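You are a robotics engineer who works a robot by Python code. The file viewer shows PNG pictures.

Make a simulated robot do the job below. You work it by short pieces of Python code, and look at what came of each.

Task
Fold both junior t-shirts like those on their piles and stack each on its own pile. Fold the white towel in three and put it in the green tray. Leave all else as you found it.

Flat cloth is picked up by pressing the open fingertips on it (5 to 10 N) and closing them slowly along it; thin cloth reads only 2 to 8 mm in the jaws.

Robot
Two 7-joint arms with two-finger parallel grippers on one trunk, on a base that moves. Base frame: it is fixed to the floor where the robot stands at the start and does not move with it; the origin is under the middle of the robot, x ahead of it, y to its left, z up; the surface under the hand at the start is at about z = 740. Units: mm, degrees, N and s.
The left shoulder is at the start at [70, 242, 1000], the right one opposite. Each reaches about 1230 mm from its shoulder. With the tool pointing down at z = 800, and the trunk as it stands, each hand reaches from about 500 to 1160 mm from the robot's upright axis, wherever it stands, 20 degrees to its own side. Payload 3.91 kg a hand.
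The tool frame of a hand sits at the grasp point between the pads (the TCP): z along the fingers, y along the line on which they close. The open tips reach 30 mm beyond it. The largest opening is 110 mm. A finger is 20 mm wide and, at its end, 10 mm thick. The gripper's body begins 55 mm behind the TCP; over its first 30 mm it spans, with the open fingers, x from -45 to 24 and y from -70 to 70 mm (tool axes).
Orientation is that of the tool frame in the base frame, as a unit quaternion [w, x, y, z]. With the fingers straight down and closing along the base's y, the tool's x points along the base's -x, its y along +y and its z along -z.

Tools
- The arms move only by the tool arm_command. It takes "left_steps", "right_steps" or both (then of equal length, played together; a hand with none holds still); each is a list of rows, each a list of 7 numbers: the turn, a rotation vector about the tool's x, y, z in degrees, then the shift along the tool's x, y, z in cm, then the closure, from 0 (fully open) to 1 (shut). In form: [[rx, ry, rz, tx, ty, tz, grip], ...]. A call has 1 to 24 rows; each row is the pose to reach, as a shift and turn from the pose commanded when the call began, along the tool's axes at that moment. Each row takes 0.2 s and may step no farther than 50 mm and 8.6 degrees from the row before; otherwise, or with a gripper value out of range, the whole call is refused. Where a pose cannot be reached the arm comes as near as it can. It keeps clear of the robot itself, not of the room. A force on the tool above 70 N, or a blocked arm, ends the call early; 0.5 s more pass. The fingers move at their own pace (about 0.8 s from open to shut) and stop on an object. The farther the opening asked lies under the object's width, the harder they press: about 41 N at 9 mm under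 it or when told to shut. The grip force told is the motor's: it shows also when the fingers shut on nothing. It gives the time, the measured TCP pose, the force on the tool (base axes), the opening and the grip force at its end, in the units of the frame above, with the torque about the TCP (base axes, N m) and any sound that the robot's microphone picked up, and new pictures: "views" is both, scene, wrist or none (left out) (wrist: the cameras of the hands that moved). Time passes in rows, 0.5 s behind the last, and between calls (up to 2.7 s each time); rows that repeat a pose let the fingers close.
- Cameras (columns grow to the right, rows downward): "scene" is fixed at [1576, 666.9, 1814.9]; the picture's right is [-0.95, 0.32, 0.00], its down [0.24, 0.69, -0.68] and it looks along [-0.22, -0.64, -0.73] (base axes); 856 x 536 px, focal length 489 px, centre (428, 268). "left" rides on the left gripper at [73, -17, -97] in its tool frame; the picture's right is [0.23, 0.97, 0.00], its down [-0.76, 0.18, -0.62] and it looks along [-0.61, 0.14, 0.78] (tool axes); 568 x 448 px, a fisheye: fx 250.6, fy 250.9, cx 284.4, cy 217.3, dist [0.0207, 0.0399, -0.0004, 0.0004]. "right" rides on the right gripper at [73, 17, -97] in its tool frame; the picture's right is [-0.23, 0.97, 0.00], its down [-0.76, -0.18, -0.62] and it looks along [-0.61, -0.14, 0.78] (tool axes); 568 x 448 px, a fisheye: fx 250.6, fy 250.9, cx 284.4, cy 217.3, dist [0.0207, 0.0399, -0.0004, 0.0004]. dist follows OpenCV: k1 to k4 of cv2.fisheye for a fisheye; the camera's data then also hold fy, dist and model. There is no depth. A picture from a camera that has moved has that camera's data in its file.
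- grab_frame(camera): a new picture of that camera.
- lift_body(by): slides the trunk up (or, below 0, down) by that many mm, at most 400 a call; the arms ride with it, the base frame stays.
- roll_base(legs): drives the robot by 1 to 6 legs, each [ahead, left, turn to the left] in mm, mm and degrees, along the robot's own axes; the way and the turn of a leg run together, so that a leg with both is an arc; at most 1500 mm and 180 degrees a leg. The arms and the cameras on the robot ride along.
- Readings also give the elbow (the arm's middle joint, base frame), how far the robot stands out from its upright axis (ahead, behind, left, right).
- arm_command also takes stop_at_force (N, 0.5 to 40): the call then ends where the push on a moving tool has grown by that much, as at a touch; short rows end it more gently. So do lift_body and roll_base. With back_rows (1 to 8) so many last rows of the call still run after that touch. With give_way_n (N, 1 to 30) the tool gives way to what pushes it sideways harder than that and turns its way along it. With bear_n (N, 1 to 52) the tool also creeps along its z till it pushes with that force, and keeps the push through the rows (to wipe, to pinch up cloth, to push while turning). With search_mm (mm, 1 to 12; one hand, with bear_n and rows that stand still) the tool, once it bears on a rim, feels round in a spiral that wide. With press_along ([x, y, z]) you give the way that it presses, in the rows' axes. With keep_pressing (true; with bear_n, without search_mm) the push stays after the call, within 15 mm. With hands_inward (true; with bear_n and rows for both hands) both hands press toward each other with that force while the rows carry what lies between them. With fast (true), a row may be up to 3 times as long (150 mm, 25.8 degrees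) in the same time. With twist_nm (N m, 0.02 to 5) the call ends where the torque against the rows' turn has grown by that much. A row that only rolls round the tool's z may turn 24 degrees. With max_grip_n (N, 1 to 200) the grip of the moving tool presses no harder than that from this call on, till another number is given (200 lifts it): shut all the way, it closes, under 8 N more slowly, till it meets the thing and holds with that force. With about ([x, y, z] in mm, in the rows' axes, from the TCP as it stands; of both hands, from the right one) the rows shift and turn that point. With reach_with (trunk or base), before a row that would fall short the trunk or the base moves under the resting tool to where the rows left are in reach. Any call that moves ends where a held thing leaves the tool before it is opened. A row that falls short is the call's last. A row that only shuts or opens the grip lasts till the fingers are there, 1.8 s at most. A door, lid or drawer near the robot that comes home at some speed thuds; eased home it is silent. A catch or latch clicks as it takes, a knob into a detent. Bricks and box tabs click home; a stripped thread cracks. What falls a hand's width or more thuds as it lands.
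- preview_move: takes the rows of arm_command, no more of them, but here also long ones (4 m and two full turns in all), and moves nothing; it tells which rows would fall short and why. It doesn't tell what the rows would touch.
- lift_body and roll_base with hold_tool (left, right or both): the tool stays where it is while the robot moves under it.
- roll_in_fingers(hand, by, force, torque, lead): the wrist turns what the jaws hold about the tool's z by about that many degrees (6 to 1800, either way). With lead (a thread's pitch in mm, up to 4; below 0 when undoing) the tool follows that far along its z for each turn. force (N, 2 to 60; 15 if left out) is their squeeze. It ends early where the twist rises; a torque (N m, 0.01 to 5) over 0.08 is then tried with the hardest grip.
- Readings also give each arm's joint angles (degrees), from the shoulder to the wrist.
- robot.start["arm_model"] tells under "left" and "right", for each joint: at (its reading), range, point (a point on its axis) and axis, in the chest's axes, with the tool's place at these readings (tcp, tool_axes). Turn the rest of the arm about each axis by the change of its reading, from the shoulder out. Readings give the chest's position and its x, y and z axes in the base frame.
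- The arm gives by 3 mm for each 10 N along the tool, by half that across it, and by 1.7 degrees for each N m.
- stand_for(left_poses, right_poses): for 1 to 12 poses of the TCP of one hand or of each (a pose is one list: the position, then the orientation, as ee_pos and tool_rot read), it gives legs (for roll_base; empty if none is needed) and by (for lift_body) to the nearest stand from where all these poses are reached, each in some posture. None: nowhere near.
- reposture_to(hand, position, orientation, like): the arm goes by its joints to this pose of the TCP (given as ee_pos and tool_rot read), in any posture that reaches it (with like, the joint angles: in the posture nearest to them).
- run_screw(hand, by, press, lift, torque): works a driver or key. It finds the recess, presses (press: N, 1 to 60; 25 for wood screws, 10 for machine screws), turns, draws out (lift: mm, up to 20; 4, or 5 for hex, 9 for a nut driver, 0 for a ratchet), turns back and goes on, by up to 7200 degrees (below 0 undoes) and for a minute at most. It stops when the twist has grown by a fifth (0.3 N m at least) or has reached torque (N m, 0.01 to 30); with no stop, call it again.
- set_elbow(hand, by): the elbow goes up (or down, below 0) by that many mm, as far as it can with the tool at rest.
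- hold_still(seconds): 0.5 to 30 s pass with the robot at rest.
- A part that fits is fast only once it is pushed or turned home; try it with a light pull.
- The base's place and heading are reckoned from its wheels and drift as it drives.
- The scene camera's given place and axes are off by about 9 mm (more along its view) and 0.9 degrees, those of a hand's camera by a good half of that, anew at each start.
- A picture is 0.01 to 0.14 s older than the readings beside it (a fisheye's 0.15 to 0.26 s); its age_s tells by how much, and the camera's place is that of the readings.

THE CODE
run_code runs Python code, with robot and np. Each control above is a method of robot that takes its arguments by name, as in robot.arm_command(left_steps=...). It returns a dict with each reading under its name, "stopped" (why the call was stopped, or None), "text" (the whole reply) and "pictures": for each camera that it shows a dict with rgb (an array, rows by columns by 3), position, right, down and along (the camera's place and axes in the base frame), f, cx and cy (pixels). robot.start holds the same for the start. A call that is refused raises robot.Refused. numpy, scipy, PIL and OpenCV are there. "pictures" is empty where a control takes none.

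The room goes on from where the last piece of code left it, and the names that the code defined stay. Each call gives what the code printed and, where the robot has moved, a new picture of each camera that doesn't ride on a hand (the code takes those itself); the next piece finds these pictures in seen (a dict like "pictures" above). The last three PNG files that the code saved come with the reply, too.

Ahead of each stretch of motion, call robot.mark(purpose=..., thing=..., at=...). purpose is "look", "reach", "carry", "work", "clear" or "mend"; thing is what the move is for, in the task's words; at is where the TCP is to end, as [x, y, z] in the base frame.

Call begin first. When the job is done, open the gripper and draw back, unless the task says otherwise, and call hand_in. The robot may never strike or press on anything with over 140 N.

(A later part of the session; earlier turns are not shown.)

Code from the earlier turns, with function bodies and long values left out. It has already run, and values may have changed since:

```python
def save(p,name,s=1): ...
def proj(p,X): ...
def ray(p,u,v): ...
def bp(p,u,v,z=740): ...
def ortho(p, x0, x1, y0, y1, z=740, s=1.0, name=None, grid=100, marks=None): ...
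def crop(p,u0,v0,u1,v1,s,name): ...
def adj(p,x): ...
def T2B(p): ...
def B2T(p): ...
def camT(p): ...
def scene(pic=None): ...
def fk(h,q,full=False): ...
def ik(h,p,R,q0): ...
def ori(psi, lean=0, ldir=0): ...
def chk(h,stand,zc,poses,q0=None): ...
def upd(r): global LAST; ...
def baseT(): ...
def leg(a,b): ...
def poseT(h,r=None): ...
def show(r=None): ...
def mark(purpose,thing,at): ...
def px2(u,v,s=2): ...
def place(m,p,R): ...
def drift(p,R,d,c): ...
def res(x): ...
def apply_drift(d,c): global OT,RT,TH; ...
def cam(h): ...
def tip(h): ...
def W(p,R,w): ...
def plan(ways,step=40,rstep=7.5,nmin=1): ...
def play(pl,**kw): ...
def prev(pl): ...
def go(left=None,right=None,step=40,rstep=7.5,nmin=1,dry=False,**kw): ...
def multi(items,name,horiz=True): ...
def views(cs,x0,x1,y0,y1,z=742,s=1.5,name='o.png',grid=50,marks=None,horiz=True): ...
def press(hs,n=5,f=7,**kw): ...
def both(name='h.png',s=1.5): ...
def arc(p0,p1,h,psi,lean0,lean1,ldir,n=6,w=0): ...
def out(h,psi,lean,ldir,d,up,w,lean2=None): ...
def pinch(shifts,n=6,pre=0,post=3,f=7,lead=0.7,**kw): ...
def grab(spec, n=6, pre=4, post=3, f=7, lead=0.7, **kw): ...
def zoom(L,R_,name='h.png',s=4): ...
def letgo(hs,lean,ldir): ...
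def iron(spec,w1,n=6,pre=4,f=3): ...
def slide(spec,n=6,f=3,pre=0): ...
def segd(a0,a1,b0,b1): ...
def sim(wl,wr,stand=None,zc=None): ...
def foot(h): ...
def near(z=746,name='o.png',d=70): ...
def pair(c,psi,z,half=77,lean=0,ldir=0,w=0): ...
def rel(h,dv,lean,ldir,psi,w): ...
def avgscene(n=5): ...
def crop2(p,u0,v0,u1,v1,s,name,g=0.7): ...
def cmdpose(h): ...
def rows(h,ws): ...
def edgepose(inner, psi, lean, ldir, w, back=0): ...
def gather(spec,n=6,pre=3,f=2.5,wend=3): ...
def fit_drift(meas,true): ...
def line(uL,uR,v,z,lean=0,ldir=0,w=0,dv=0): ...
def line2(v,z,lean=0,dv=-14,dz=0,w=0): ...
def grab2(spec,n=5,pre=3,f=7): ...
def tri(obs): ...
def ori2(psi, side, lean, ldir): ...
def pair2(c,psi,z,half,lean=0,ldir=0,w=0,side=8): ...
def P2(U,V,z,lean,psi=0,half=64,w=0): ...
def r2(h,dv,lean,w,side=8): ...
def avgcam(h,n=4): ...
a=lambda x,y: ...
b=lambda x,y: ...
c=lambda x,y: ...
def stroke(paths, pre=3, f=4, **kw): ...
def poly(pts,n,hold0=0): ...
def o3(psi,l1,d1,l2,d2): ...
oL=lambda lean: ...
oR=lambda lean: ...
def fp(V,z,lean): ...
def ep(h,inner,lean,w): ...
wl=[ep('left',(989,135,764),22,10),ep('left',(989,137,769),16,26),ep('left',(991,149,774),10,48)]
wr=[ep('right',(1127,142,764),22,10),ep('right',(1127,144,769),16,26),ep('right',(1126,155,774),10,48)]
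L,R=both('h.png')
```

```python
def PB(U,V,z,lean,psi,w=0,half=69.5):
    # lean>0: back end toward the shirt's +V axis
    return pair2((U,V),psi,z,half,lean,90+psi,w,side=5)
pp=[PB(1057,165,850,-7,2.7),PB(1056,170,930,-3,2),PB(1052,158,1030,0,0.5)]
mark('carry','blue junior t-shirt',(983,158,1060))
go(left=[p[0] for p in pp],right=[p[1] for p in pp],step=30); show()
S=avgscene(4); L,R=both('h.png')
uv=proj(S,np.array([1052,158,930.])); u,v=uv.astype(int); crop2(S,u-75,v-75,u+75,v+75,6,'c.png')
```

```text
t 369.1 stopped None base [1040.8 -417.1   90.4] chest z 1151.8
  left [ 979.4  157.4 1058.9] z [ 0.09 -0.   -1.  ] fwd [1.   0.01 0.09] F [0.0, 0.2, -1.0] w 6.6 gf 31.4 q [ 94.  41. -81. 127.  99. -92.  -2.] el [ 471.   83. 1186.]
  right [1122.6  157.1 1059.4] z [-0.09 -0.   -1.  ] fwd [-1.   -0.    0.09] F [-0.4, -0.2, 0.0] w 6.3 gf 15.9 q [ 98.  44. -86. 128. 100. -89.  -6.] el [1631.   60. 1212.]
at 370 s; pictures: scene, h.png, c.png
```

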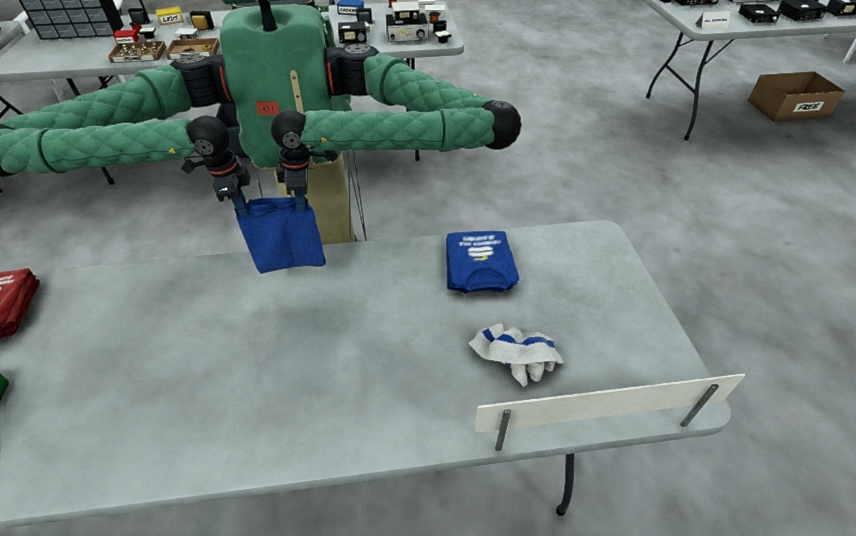

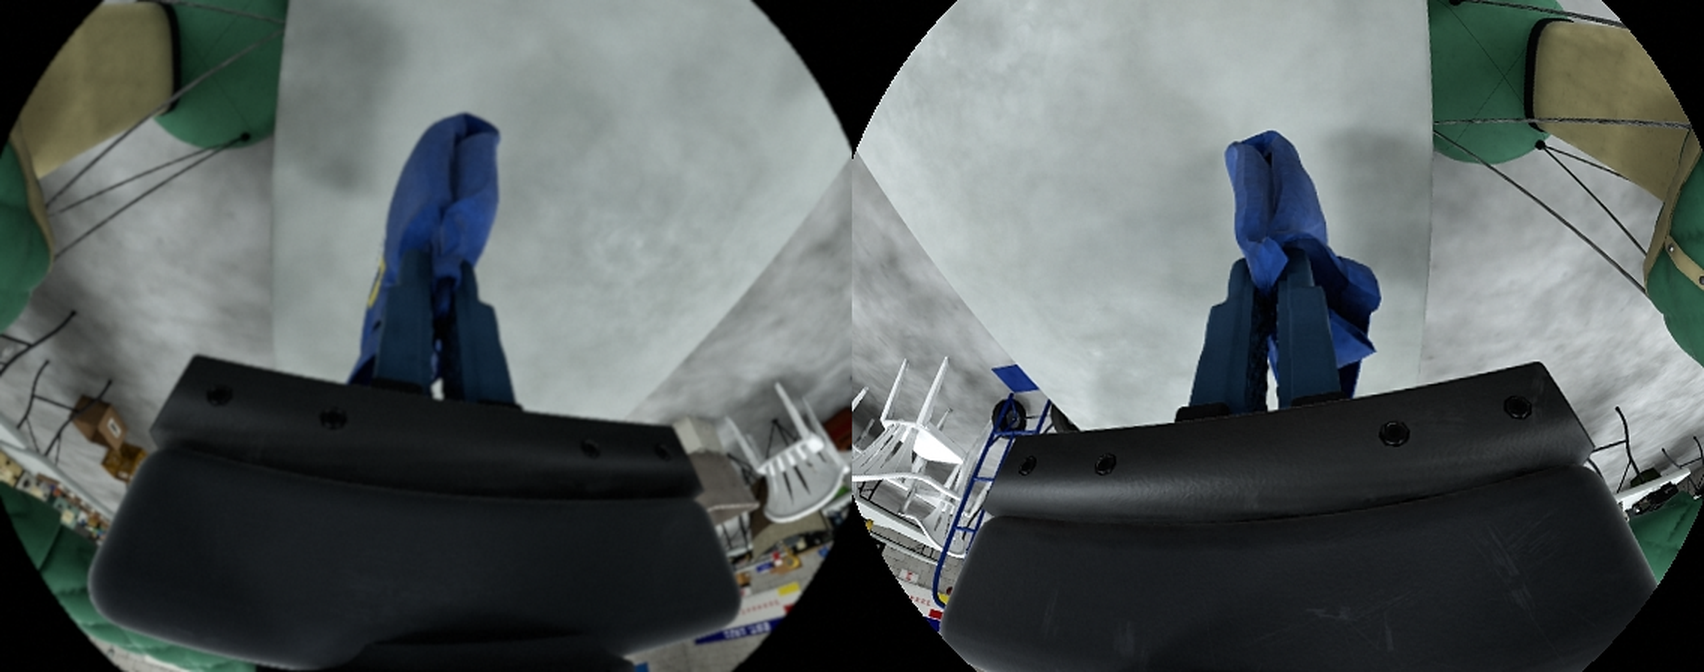

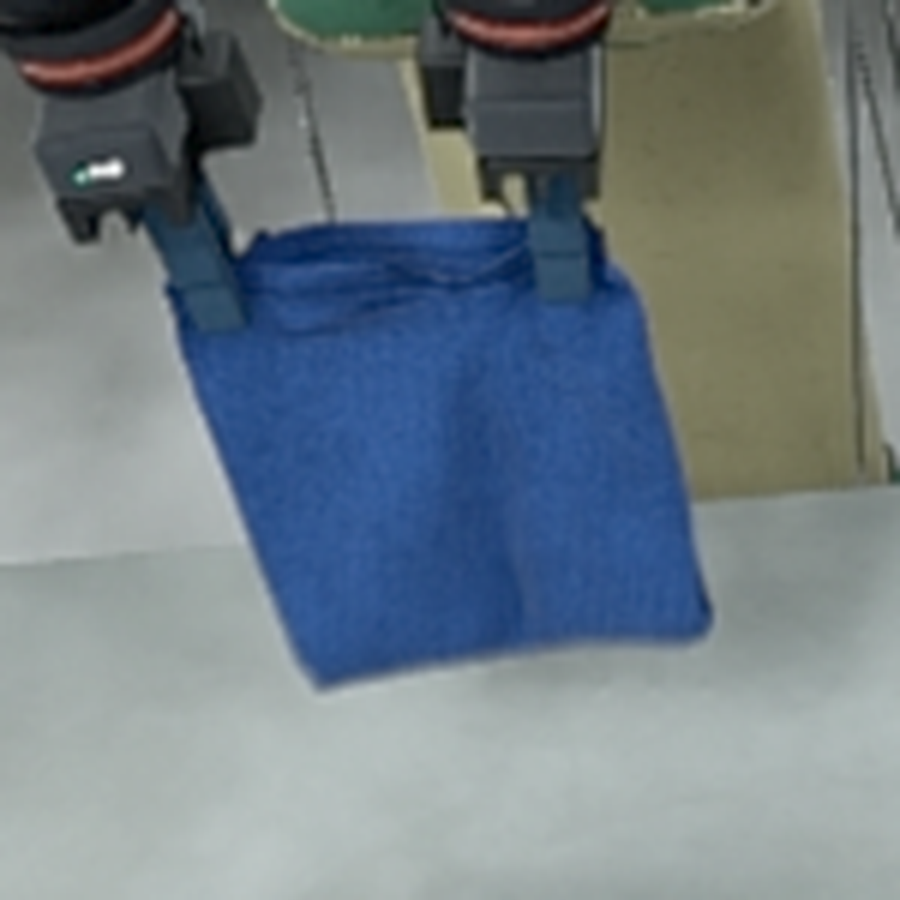

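```python
c=lambda x,y:(S,(u-75+x/6-.5,v-75+y/6-.5))
print(tri([c(705,635),(L,(485/1.5,120/1.5))]),tri([c(320,688),(R,((1250-852)/1.5,138/1.5))]))
mark('carry','blue junior t-shirt',(412,20,1060))
upd(robot.roll_base(legs=[leg(baseT(),(432,-559,86))])); show()
S=avgscene(4); L,R=both('h.png'); views([S,L,R],330,650,-30,330,z=783,s=1.8,name='o.png')
```

```text
(array([955., 192., 837.]), [1.5, 1.5]) (array([1130.,  179.,  818.]), [7.8, 7.8])
t 374.0 stopped None base [ 423.9 -557.5   85.6] chest z 1151.8
  left [ 408.3   20.1 1059.4] z [ 0.09 -0.01 -1.  ] fwd [ 0.99 -0.07  0.09] F [0.0, 0.3, -0.8] w 6.6 gf 31.4 q [ 94.  41. -81. 127.  99. -92.  -2.] el [-105.  -15. 1186.]
  right [ 551.4    9.4 1059.9] z [-0.09  0.   -1.  ] fwd [-0.99  0.07  0.09] F [-0.8, -0.1, -0.1] w 6.3 gf 16.2 q [ 98.  44. -86. 128. 100. -89.  -6.] el [1050. -127. 1212.]
at 375 s; pictures: scene, h.png, o.png
```

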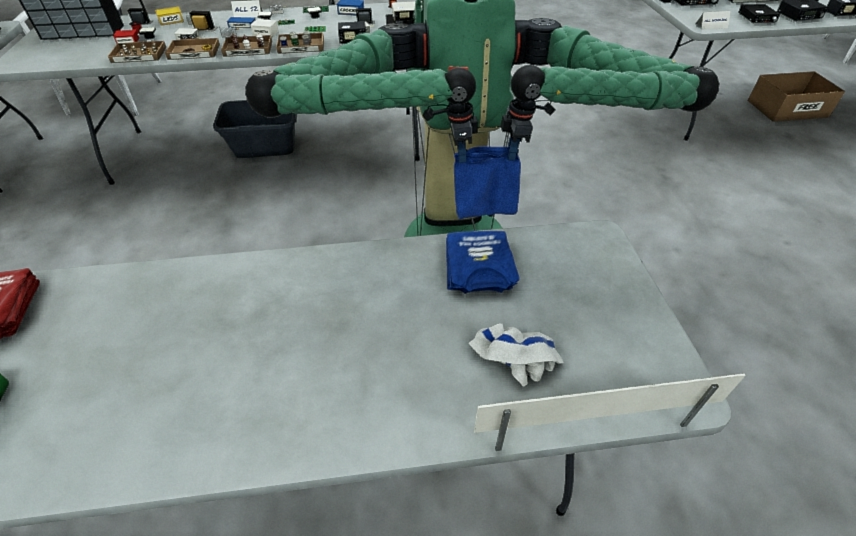

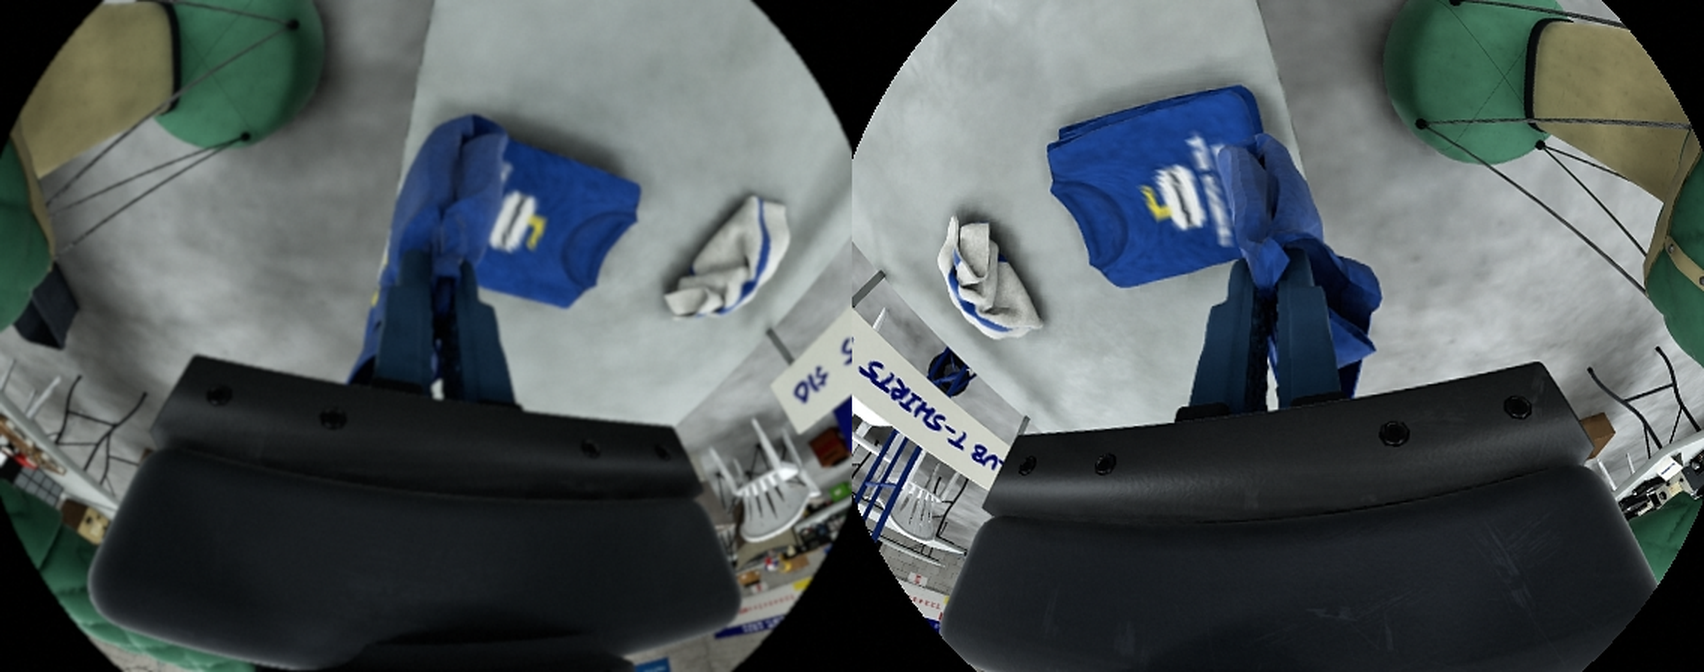

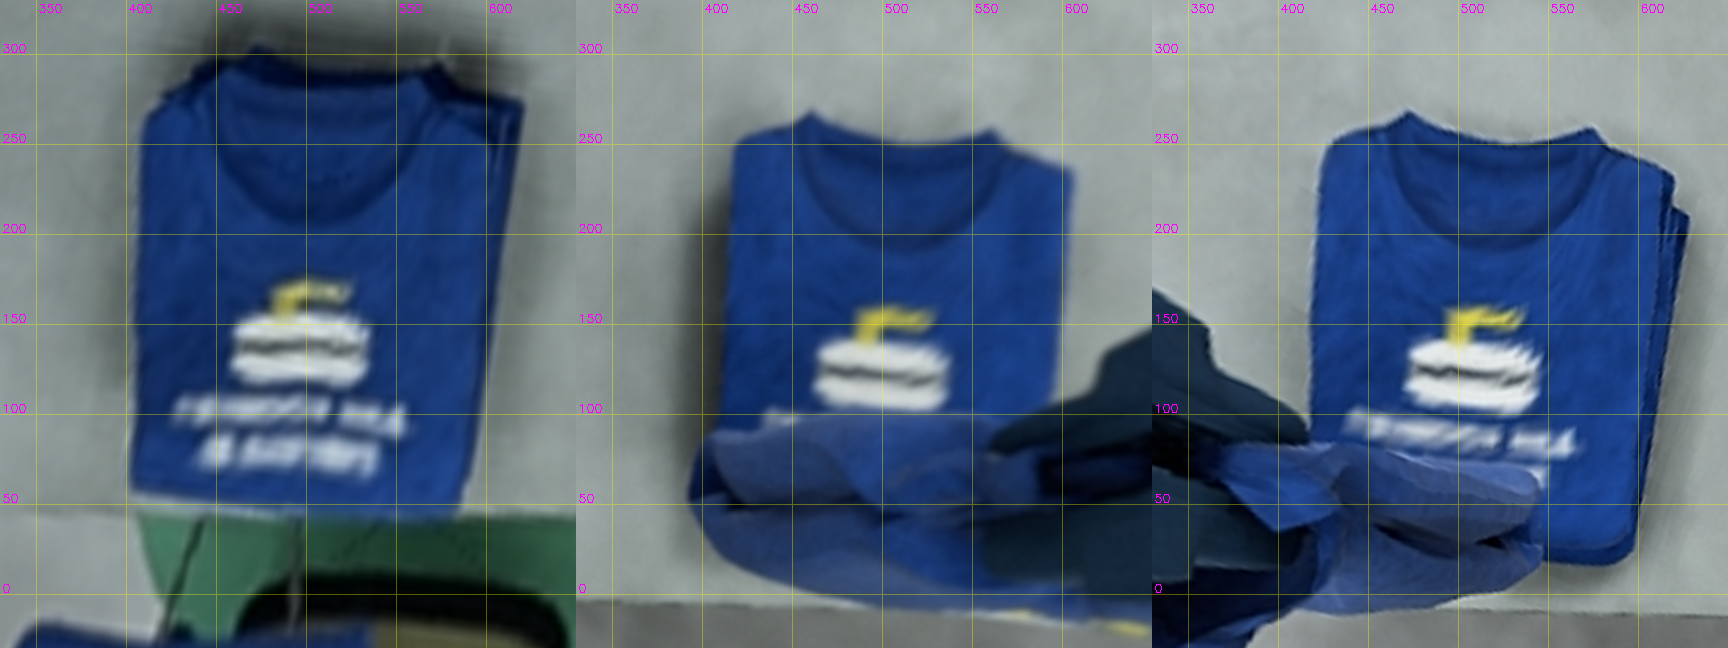

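```python
def onp(V,z,lean,w=0): return PB(501+0.055*(V-28),V,z,lean,-4,w)
pp=[onp(0,1008,16),onp(6,976,24),onp(60,966,28),onp(120,933,33),onp(178,870,38),onp(220,803,42)]
wl=[p[0] for p in pp]; wr=[p[1] for p in pp]
sim(wl,wr); go(left=wl,right=wr,step=25,dry=True)
mark('carry','blue junior t-shirt',(442,245,825))
go(left=wl,right=wr,step=25); show()
S=avgscene(4); L,R=both('h.png'); views([S,L,R],350,670,-30,330,z=790,s=1.8,name='o.png')
```

```text
l [ 430.    5. 1008.] e0 q[ 89  38 -82 120 110 -94  -5] elz1157 r [ 569.   -5. 1008.] e0 q[ 93  45 -87 122 112 -92 -11] elz1182 gap 177
 l [430.  11. 976.] e0 q[ 86  37 -83 116 114 -94  -8] elz1129 r [569.   1. 976.] e0 q[ 90  44 -88 118 116 -93 -14] elz1159 gap 177
 l [433.  65. 966.] e0 q[ 85  35 -84 107 116 -98 -13] elz1120 r [572.  55. 966.] e0 q[ 89  41 -89 109 118 -97 -19] elz1149 gap 177
 l [437. 125. 933.] e0 q[  83   31  -85   96  117 -101  -20] elz1100 r [575. 115. 933.] e0 q[  86   37  -90   97  119 -100  -26] elz1129 gap 177
 l [440. 183. 870.] e0 q[  79   27  -87   82  116 -104  -29] elz1068 r [579. 173. 870.] e0 q[  83   31  -92   84  118 -103  -33] elz1095 gap 177
 l [442. 225. 803.] e0 q[  76   22  -88   70  115 -106  -36] elz1036 r [581. 215. 803.] e0 q[  79   26  -93   71  118 -105  -41] elz1060 gap 177
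16 rows; every row is in reach
t 379.1 stopped None base [ 424.1 -557.5   85.6] chest z 1151.6
  left [441.1 246.4 824.5] z [ 0.04 -0.67 -0.74] fwd [ 1.   -0.01  0.06] F [0.0, -0.2, 0.0] w 6.3 gf 30.6 q [  77.   22.  -88.   72.  115. -105.  -35.] el [  52.   43. 1042.]
  right [584.8 236.4 825.3] z [-0.13 -0.66 -0.74] fwd [-0.99  0.13  0.06] F [-0.6, 0.1, 0.2] w 5.9 gf 15.1 q [  80.   27.  -93.   74.  118. -105.  -39.] el [ 918.  -33. 1066.]
at 380 s; pictures: scene, h.png, o.png
```

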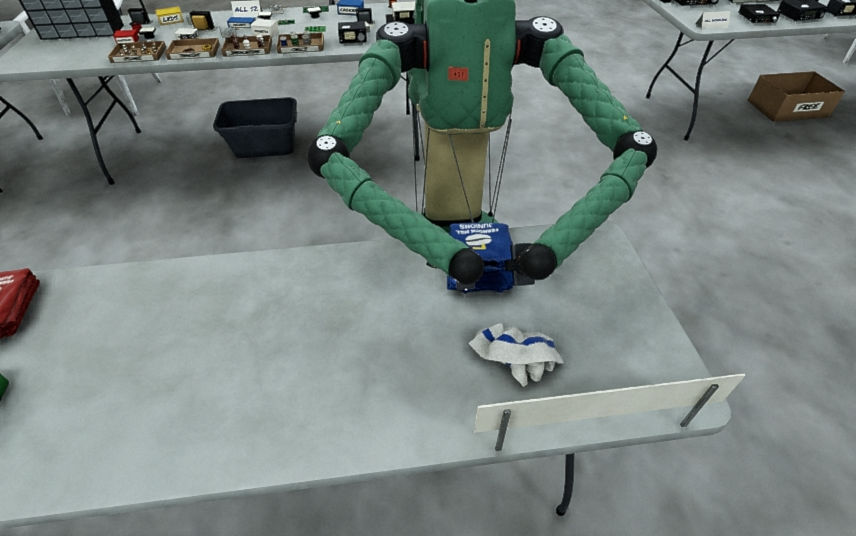

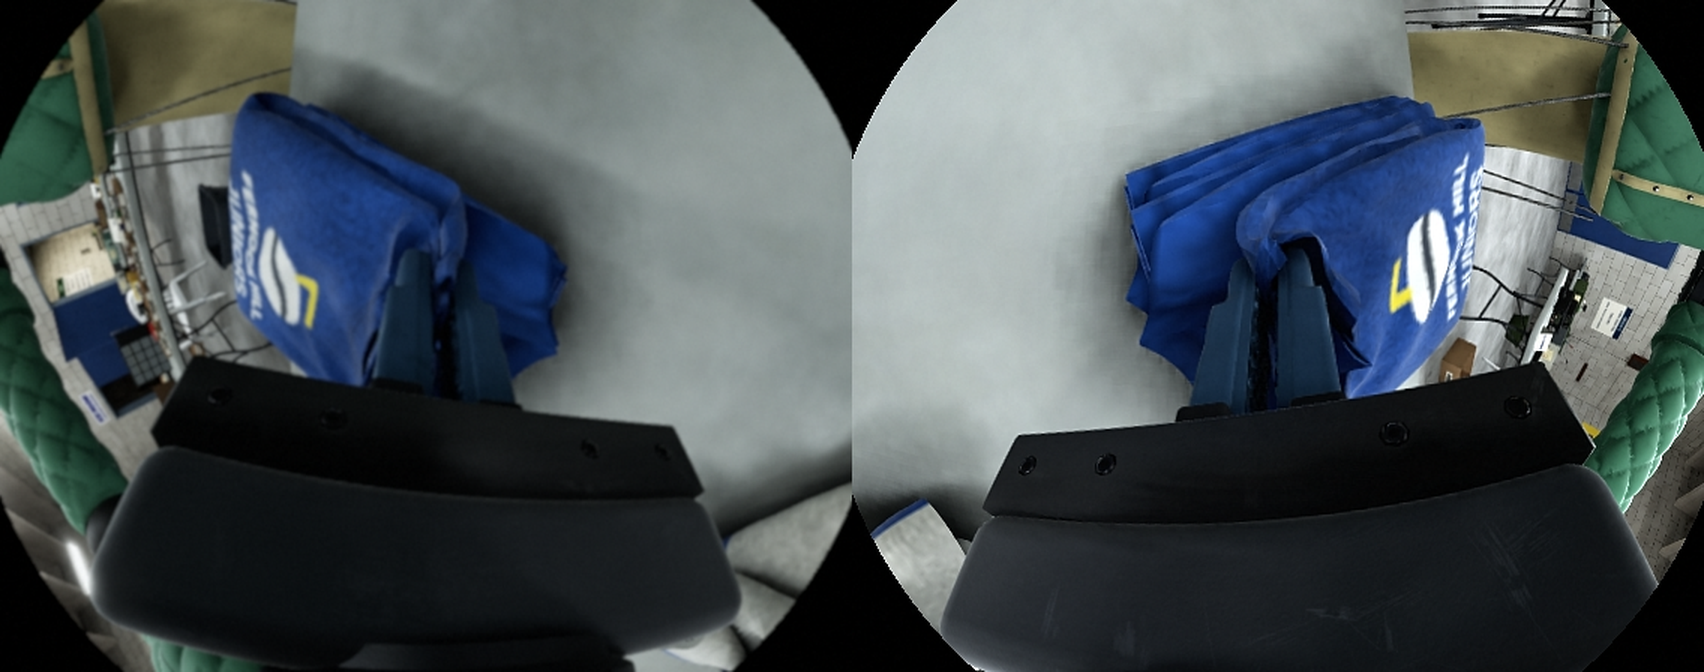

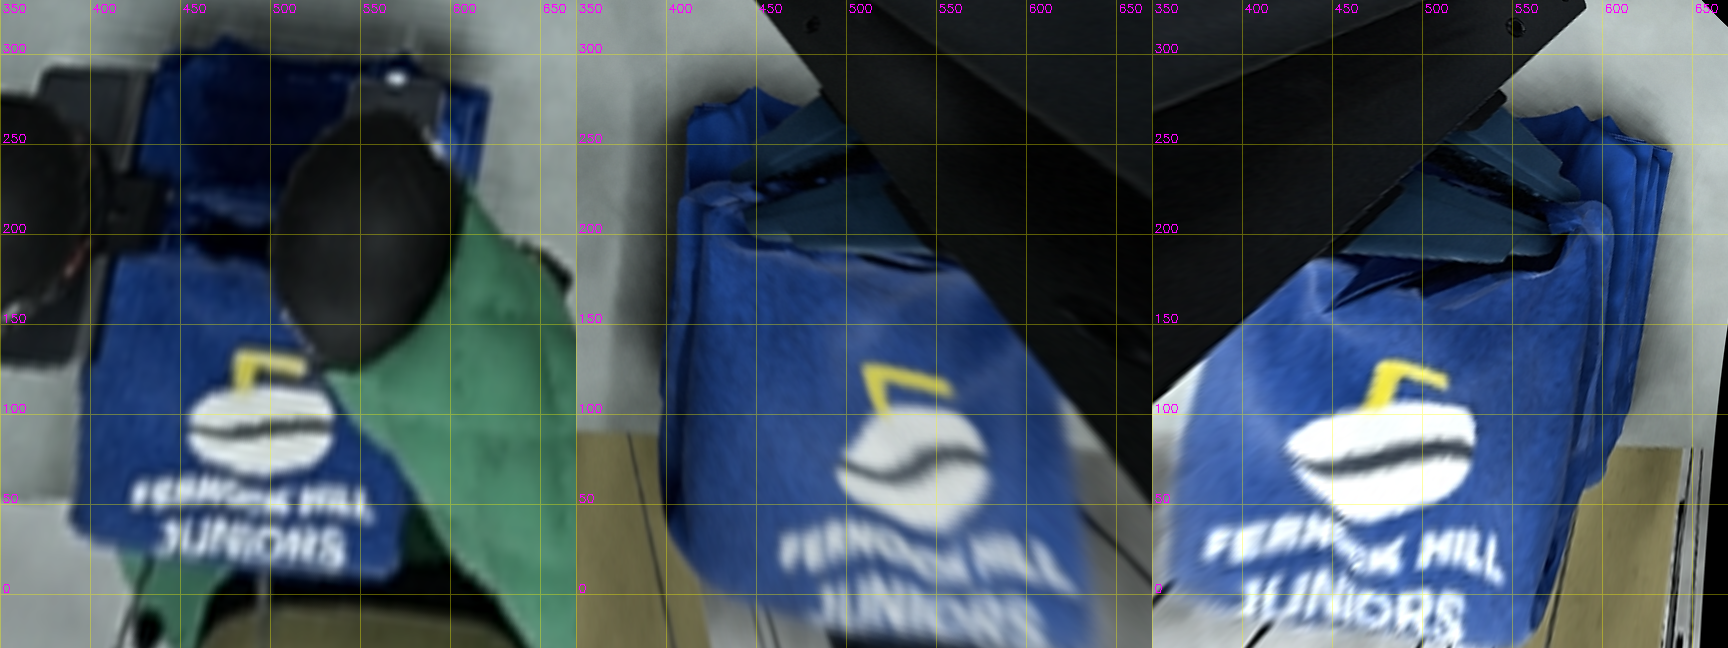

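```python
pp=[PB(522,226,806,42,0),PB(519,229,799,44,-2)]
go(left=[p[0] for p in pp],right=[p[1] for p in pp],step=10)
S1=scene()
mark('clear','blue junior t-shirt',(440,330,930))
pp=[PB(519,230,799,44,-2,12),PB(519,234,803,44,-2,22),PB(520,250,818,44,-2,28),PB(521,275,842,42,-2,28),PB(522,290,900,26,-2,30,half=80)]
go(left=[p[0] for p in pp],right=[p[1] for p in pp],step=25); show()
S=avgscene(4); L,R=both('h.png'); views([S,L,R],350,670,-30,330,z=795,s=1.8,name='o.png')
```

```text
t 386.1 stopped None base [ 424.1 -557.5   85.6] chest z 1152.2
  left [439.8 305.5 926.8] z [ 0.07 -0.44 -0.89] fwd [1.   0.   0.07] F [0.1, 0.6, -0.3] w 28.3 gf 0.1 q [  87.   23.  -90.   73.  111. -100.  -35.] el [  45.   51. 1128.]
  right [605.  299.8 927.3] z [-0.1  -0.43 -0.89] fwd [-0.99  0.07  0.08] F [-0.1, 0.0, 0.5] w 31.1 gf 0.0 q [ 91.  27. -97.  73. 114. -99. -45.] el [ 923.  -29. 1160.]
at 386 s; pictures: scene, h.png, o.png
```

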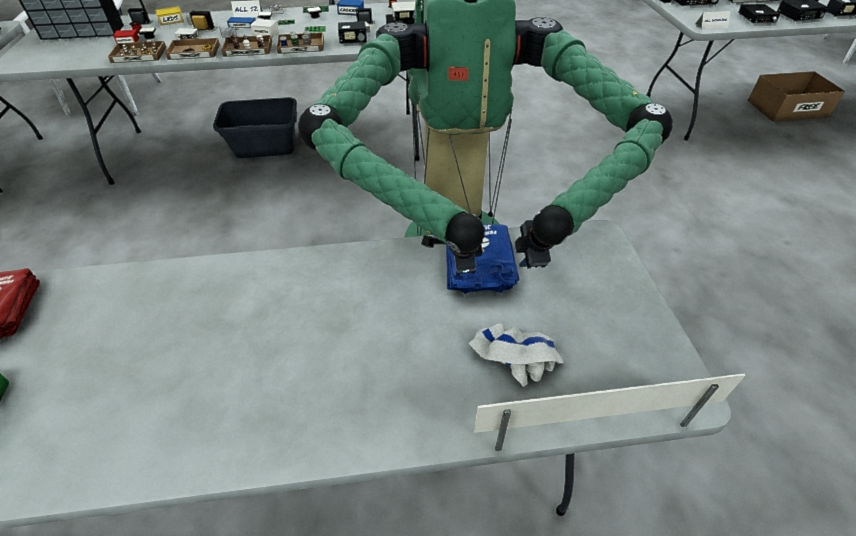

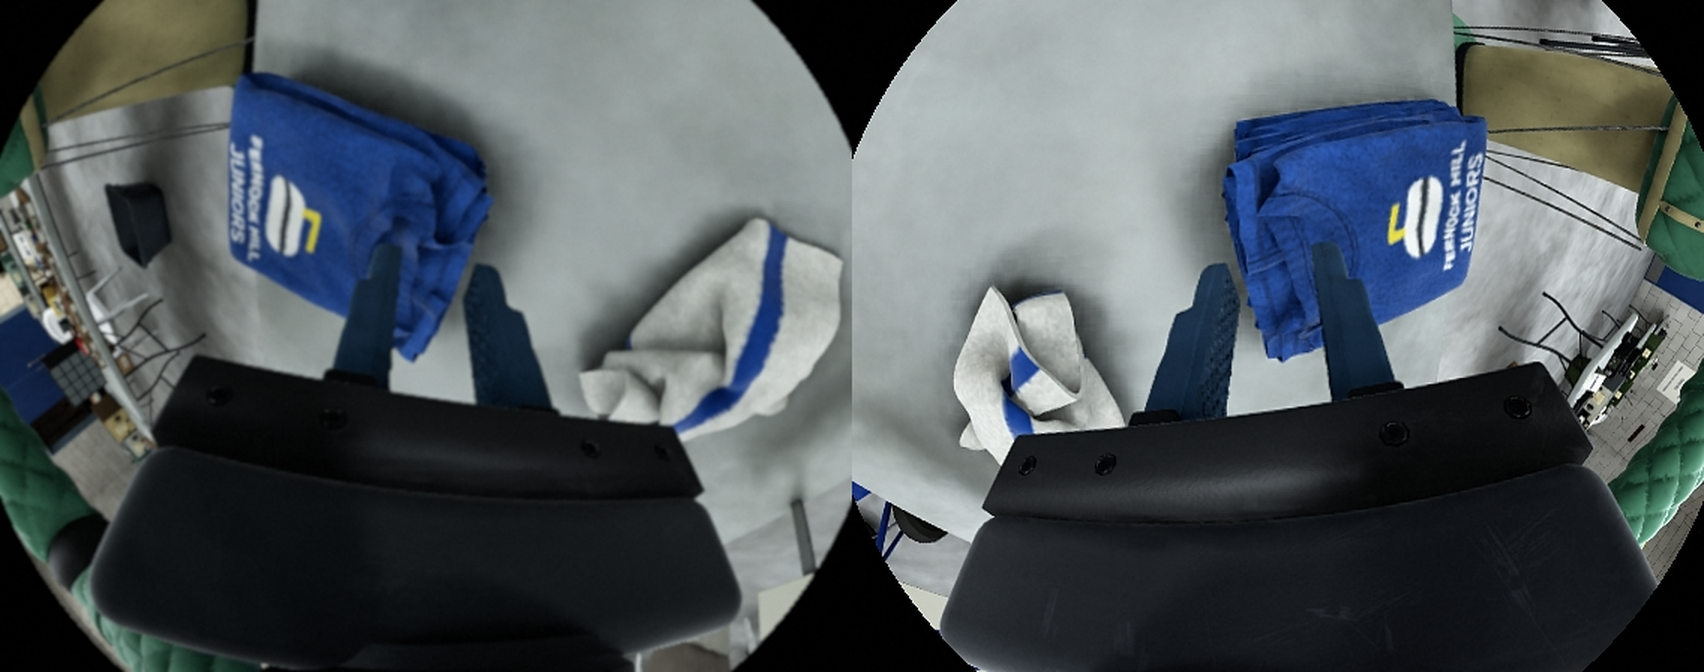

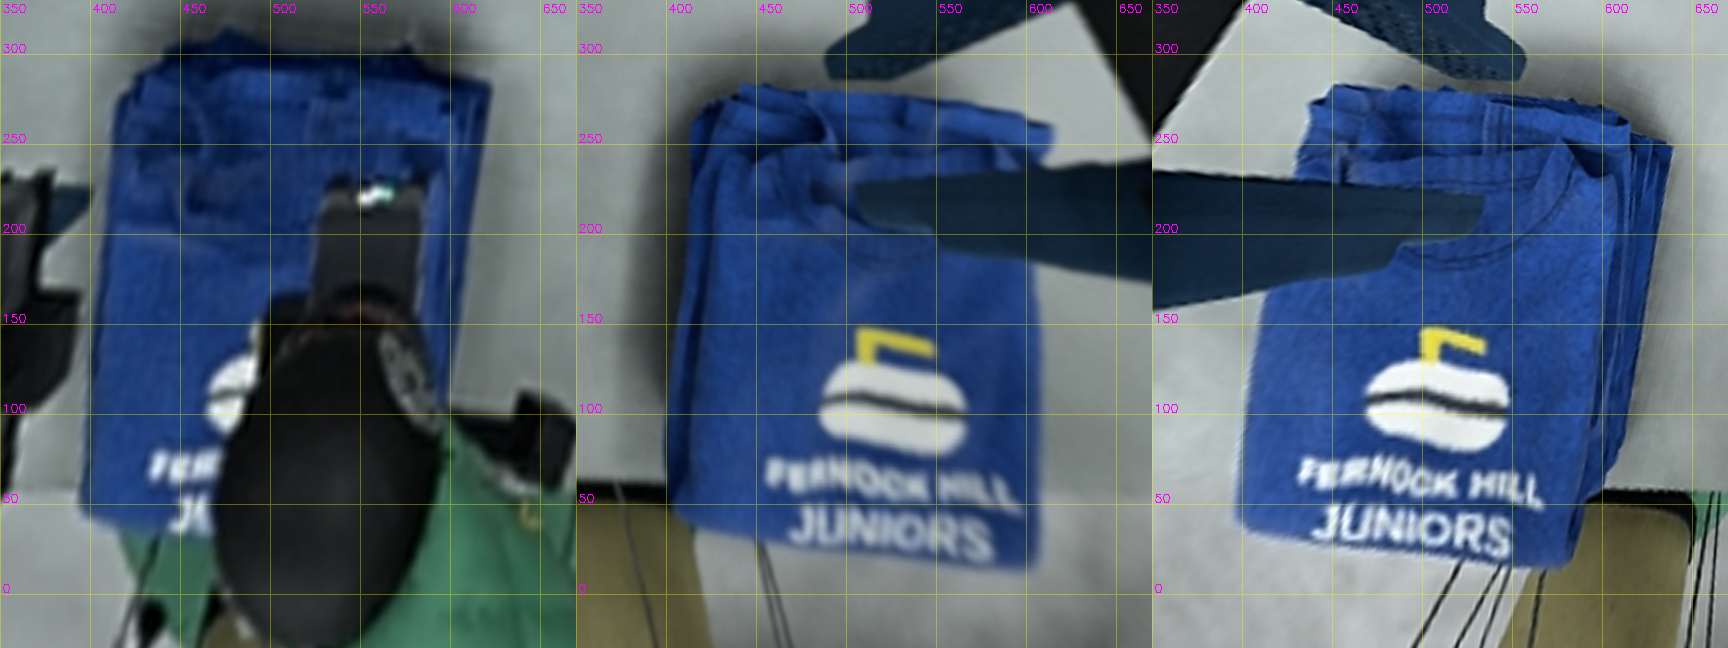

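```python
L=avgcam('left',4); R=avgcam('right',4)
crop2(L,140,35,345,250,4.5,'a.png',0.6); crop2(R,235,55,435,250,5,'b.png',0.6)
S=avgscene(8); crop2(S,435,212,580,395,5,'c.png',0.7)
```

```text
at 386 s; pictures: a.png, b.png, c.png
```

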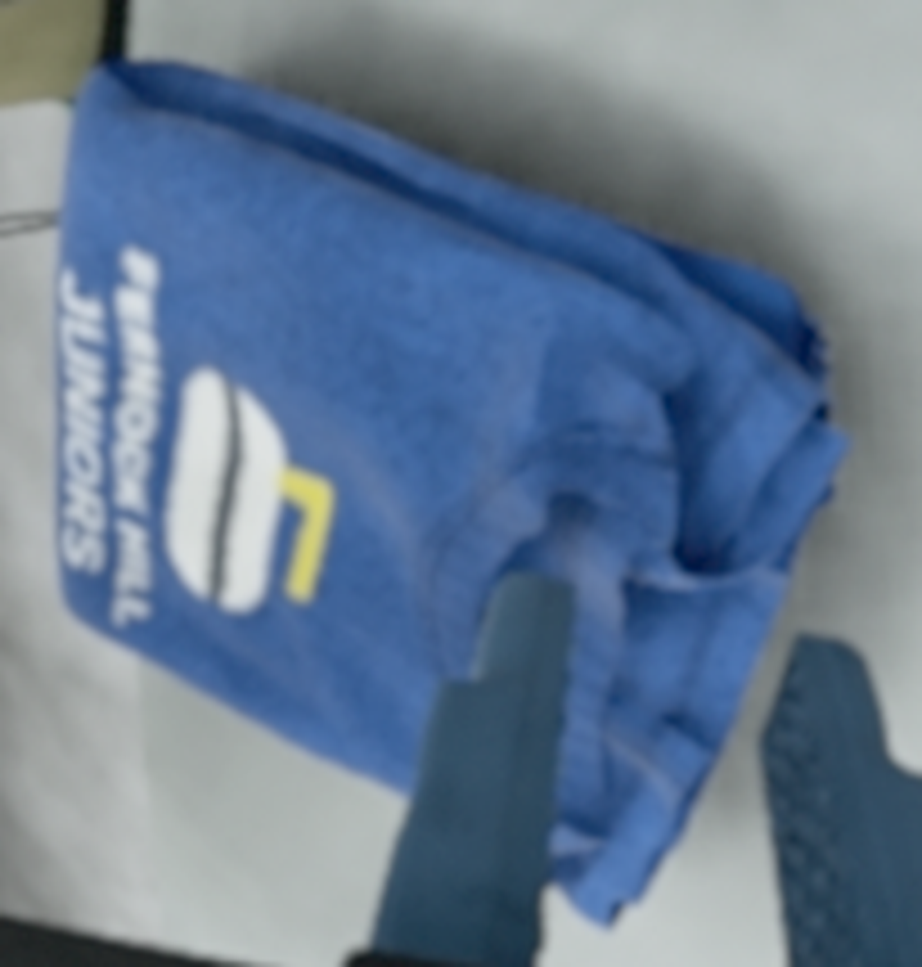

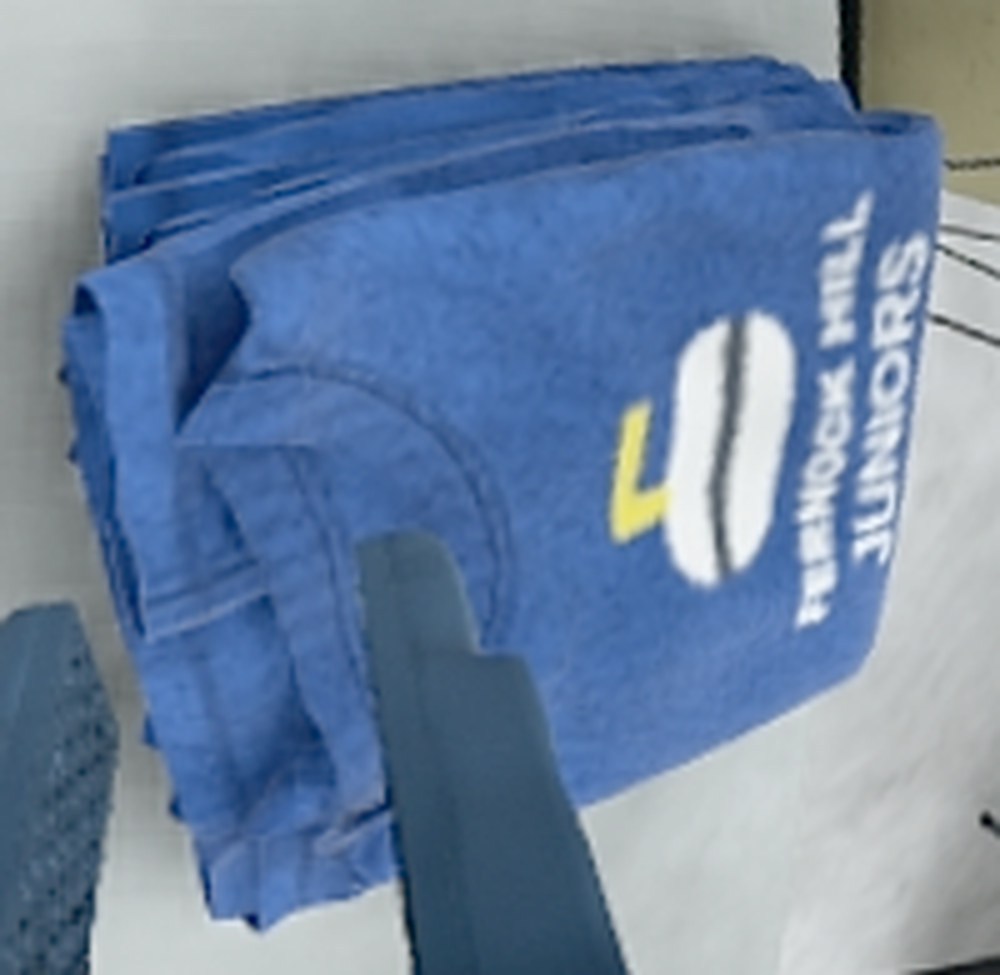

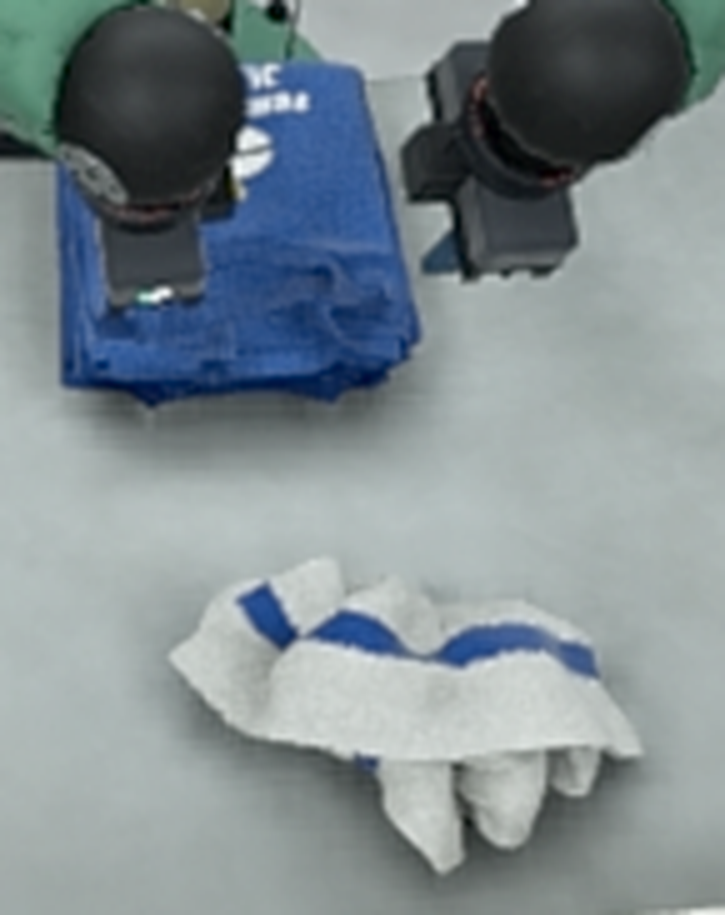

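```python
a=lambda x,y:(L,(140+x/4.5-.5,35+y/4.5-.5)); b=lambda x,y:(R,(235+x/5-.5,55+y/5-.5)); c=lambda x,y:(S,(435+x/5-.5,212+y/5-.5))
for k,v in {'hem L':[a(848,440),b(258,928)],'hem R':[a(612,925),b(75,290)],'neck R':[a(590,862),b(178,443)],'fold R':[a(70,612),b(935,130)],'fold L':[a(85,90),b(872,660)],
 'yellow':[a(332,483),b(617,543)],'yellow2':[a(305,602),b(632,403)],'neck low':[a(430,580),b(505,580)]}.items(): print(k,tri(v))
```

```text
hem L (array([442., 278., 796.]), [5.0, 5.0])
hem R (array([613., 262., 793.]), [1.4, 1.4])
neck R (array([580., 255., 805.]), [2.0, 2.0])
fold R (array([587.,  40., 811.]), [0.1, 0.1])
fold L (array([409.,  48., 802.]), [2.3, 2.3])
yellow (array([502., 151., 799.]), [0.1, 0.1])
yellow2 (array([542., 146., 803.]), [0.1, 0.1])
neck low (array([514., 191., 806.]), [0.3, 0.3])
at 386 s; pictures: none, as the robot has not moved
```

```python
mark('reach','white towel',(380,470,960))
upd(robot.roll_base(legs=[leg(baseT(),(440,-430,86))]))
go(left=[W((395,480,925),ori(-8,0,0),36)],right=[W((610,445,925),ori(172,0,0),36)],step=35); show()
L=avgcam('left',3); R=avgcam('right',3); S=avgscene(4); both('h.png')
views([S,L,R],320,660,340,640,z=770,s=1.7,name='o.png')
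```

```text
t 391.4 stopped None base [ 438.9 -433.    86.1] chest z 1151.1
  left [394.6 478.3 955.6] z [ 0. -0. -1.] fwd [ 0.99 -0.14  0.  ] F [-0.2, 0.5, -0.4] w 36.4 gf 0.1 q [ 92.  30. -93.  82.  92. -88. -42.] el [   0.  155. 1170.]
  right [610.7 444.  955.9] z [-0.01 -0.   -1.  ] fwd [-0.99  0.14  0.01] F [-0.1, -0.1, 0.5] w 37.1 gf 0.0 q [  97.   31. -100.   86.   96.  -84.  -32.] el [ 965.   80. 1203.]
at 391 s; pictures: scene, h.png, o.png
```

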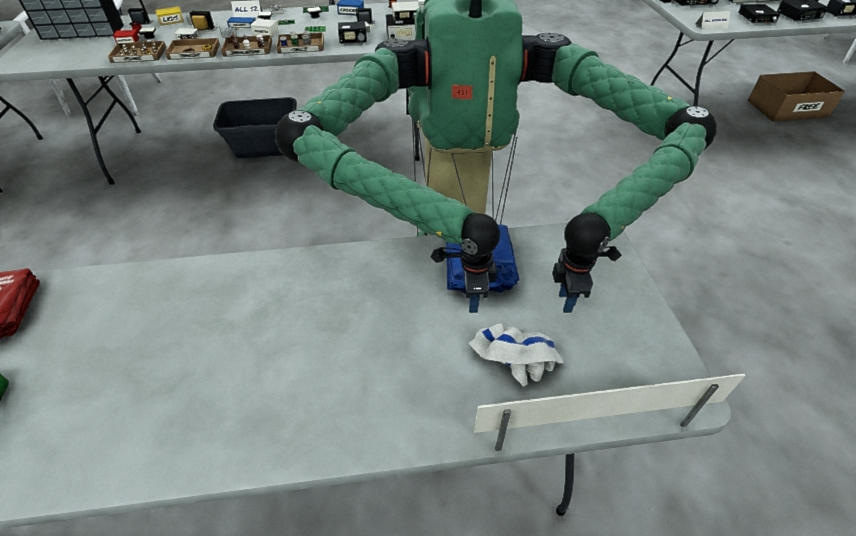

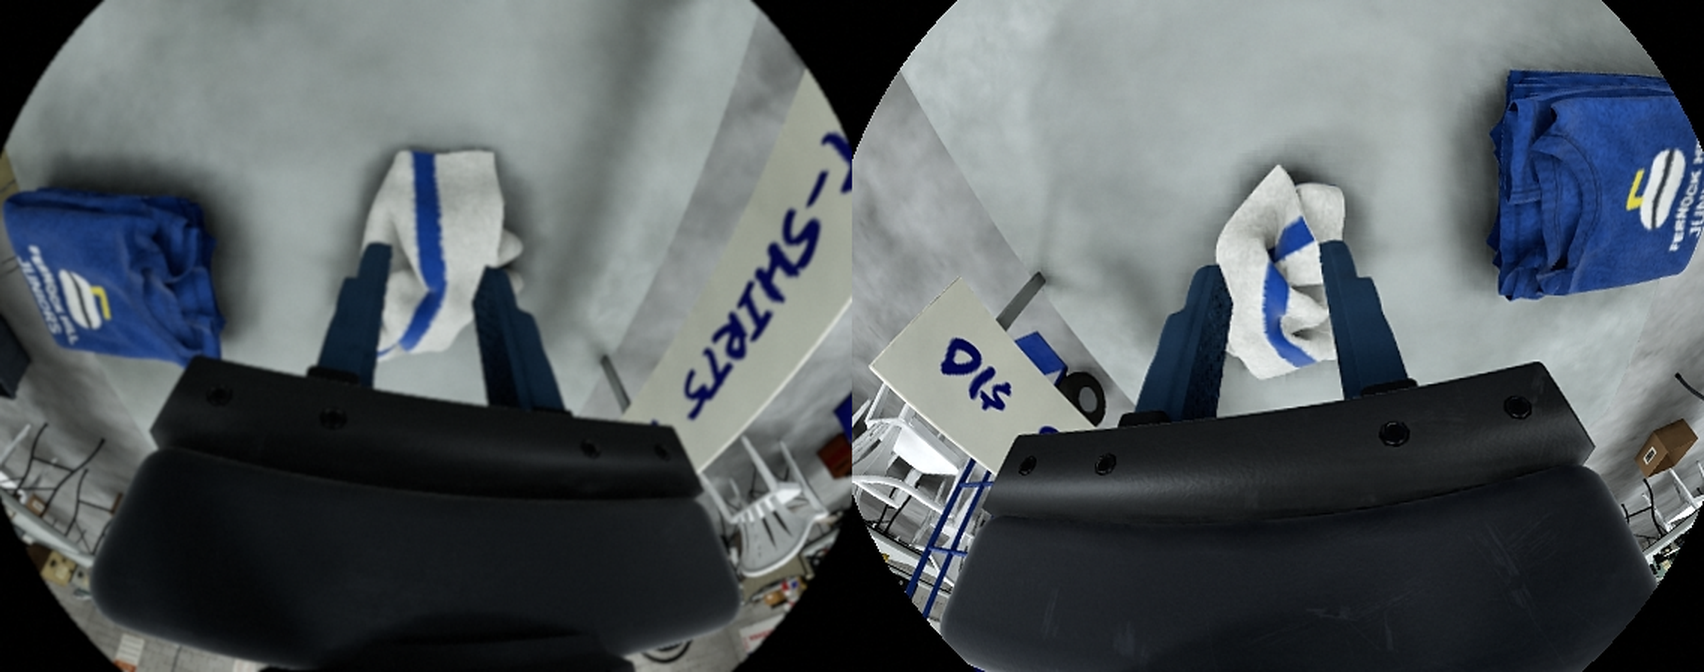

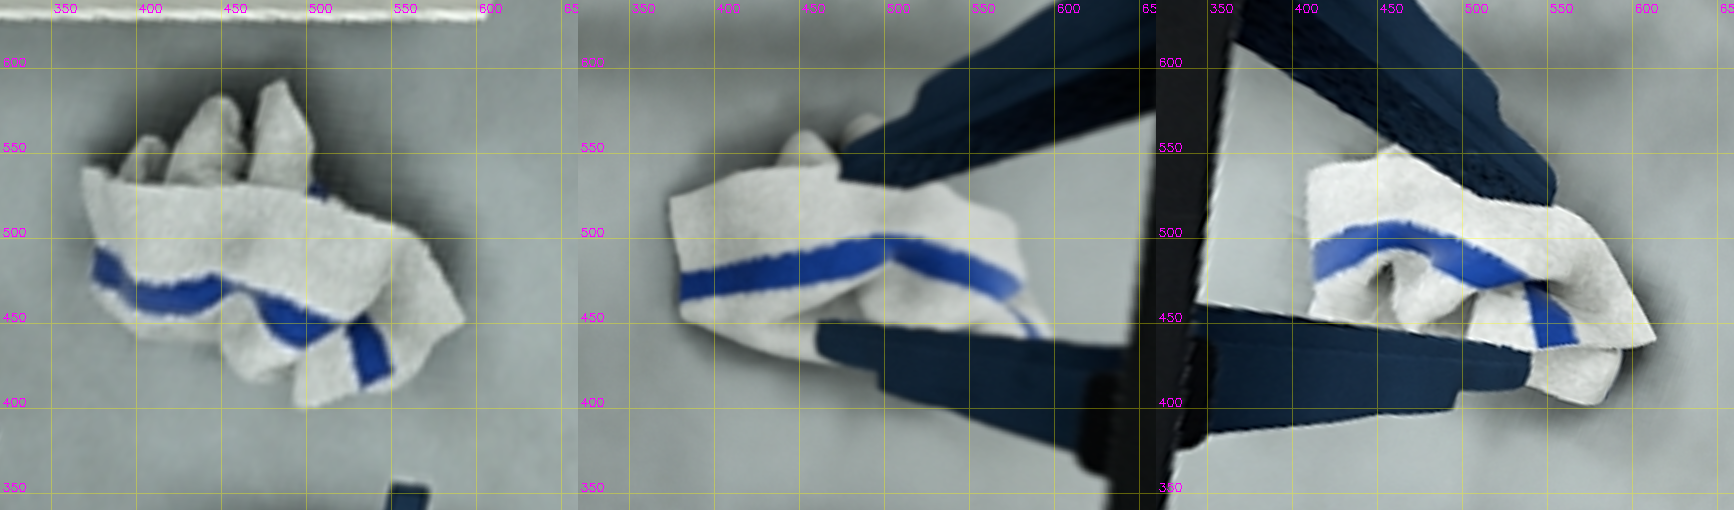

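```python
crop2(L,220,85,370,255,6,'a.png',1.0); crop2(R,215,95,365,265,6,'b.png',1.0); crop2(S,460,312,575,395,9,'c.png',1.0)
```

```text
at 391 s; pictures: a.png, b.png, c.png
```

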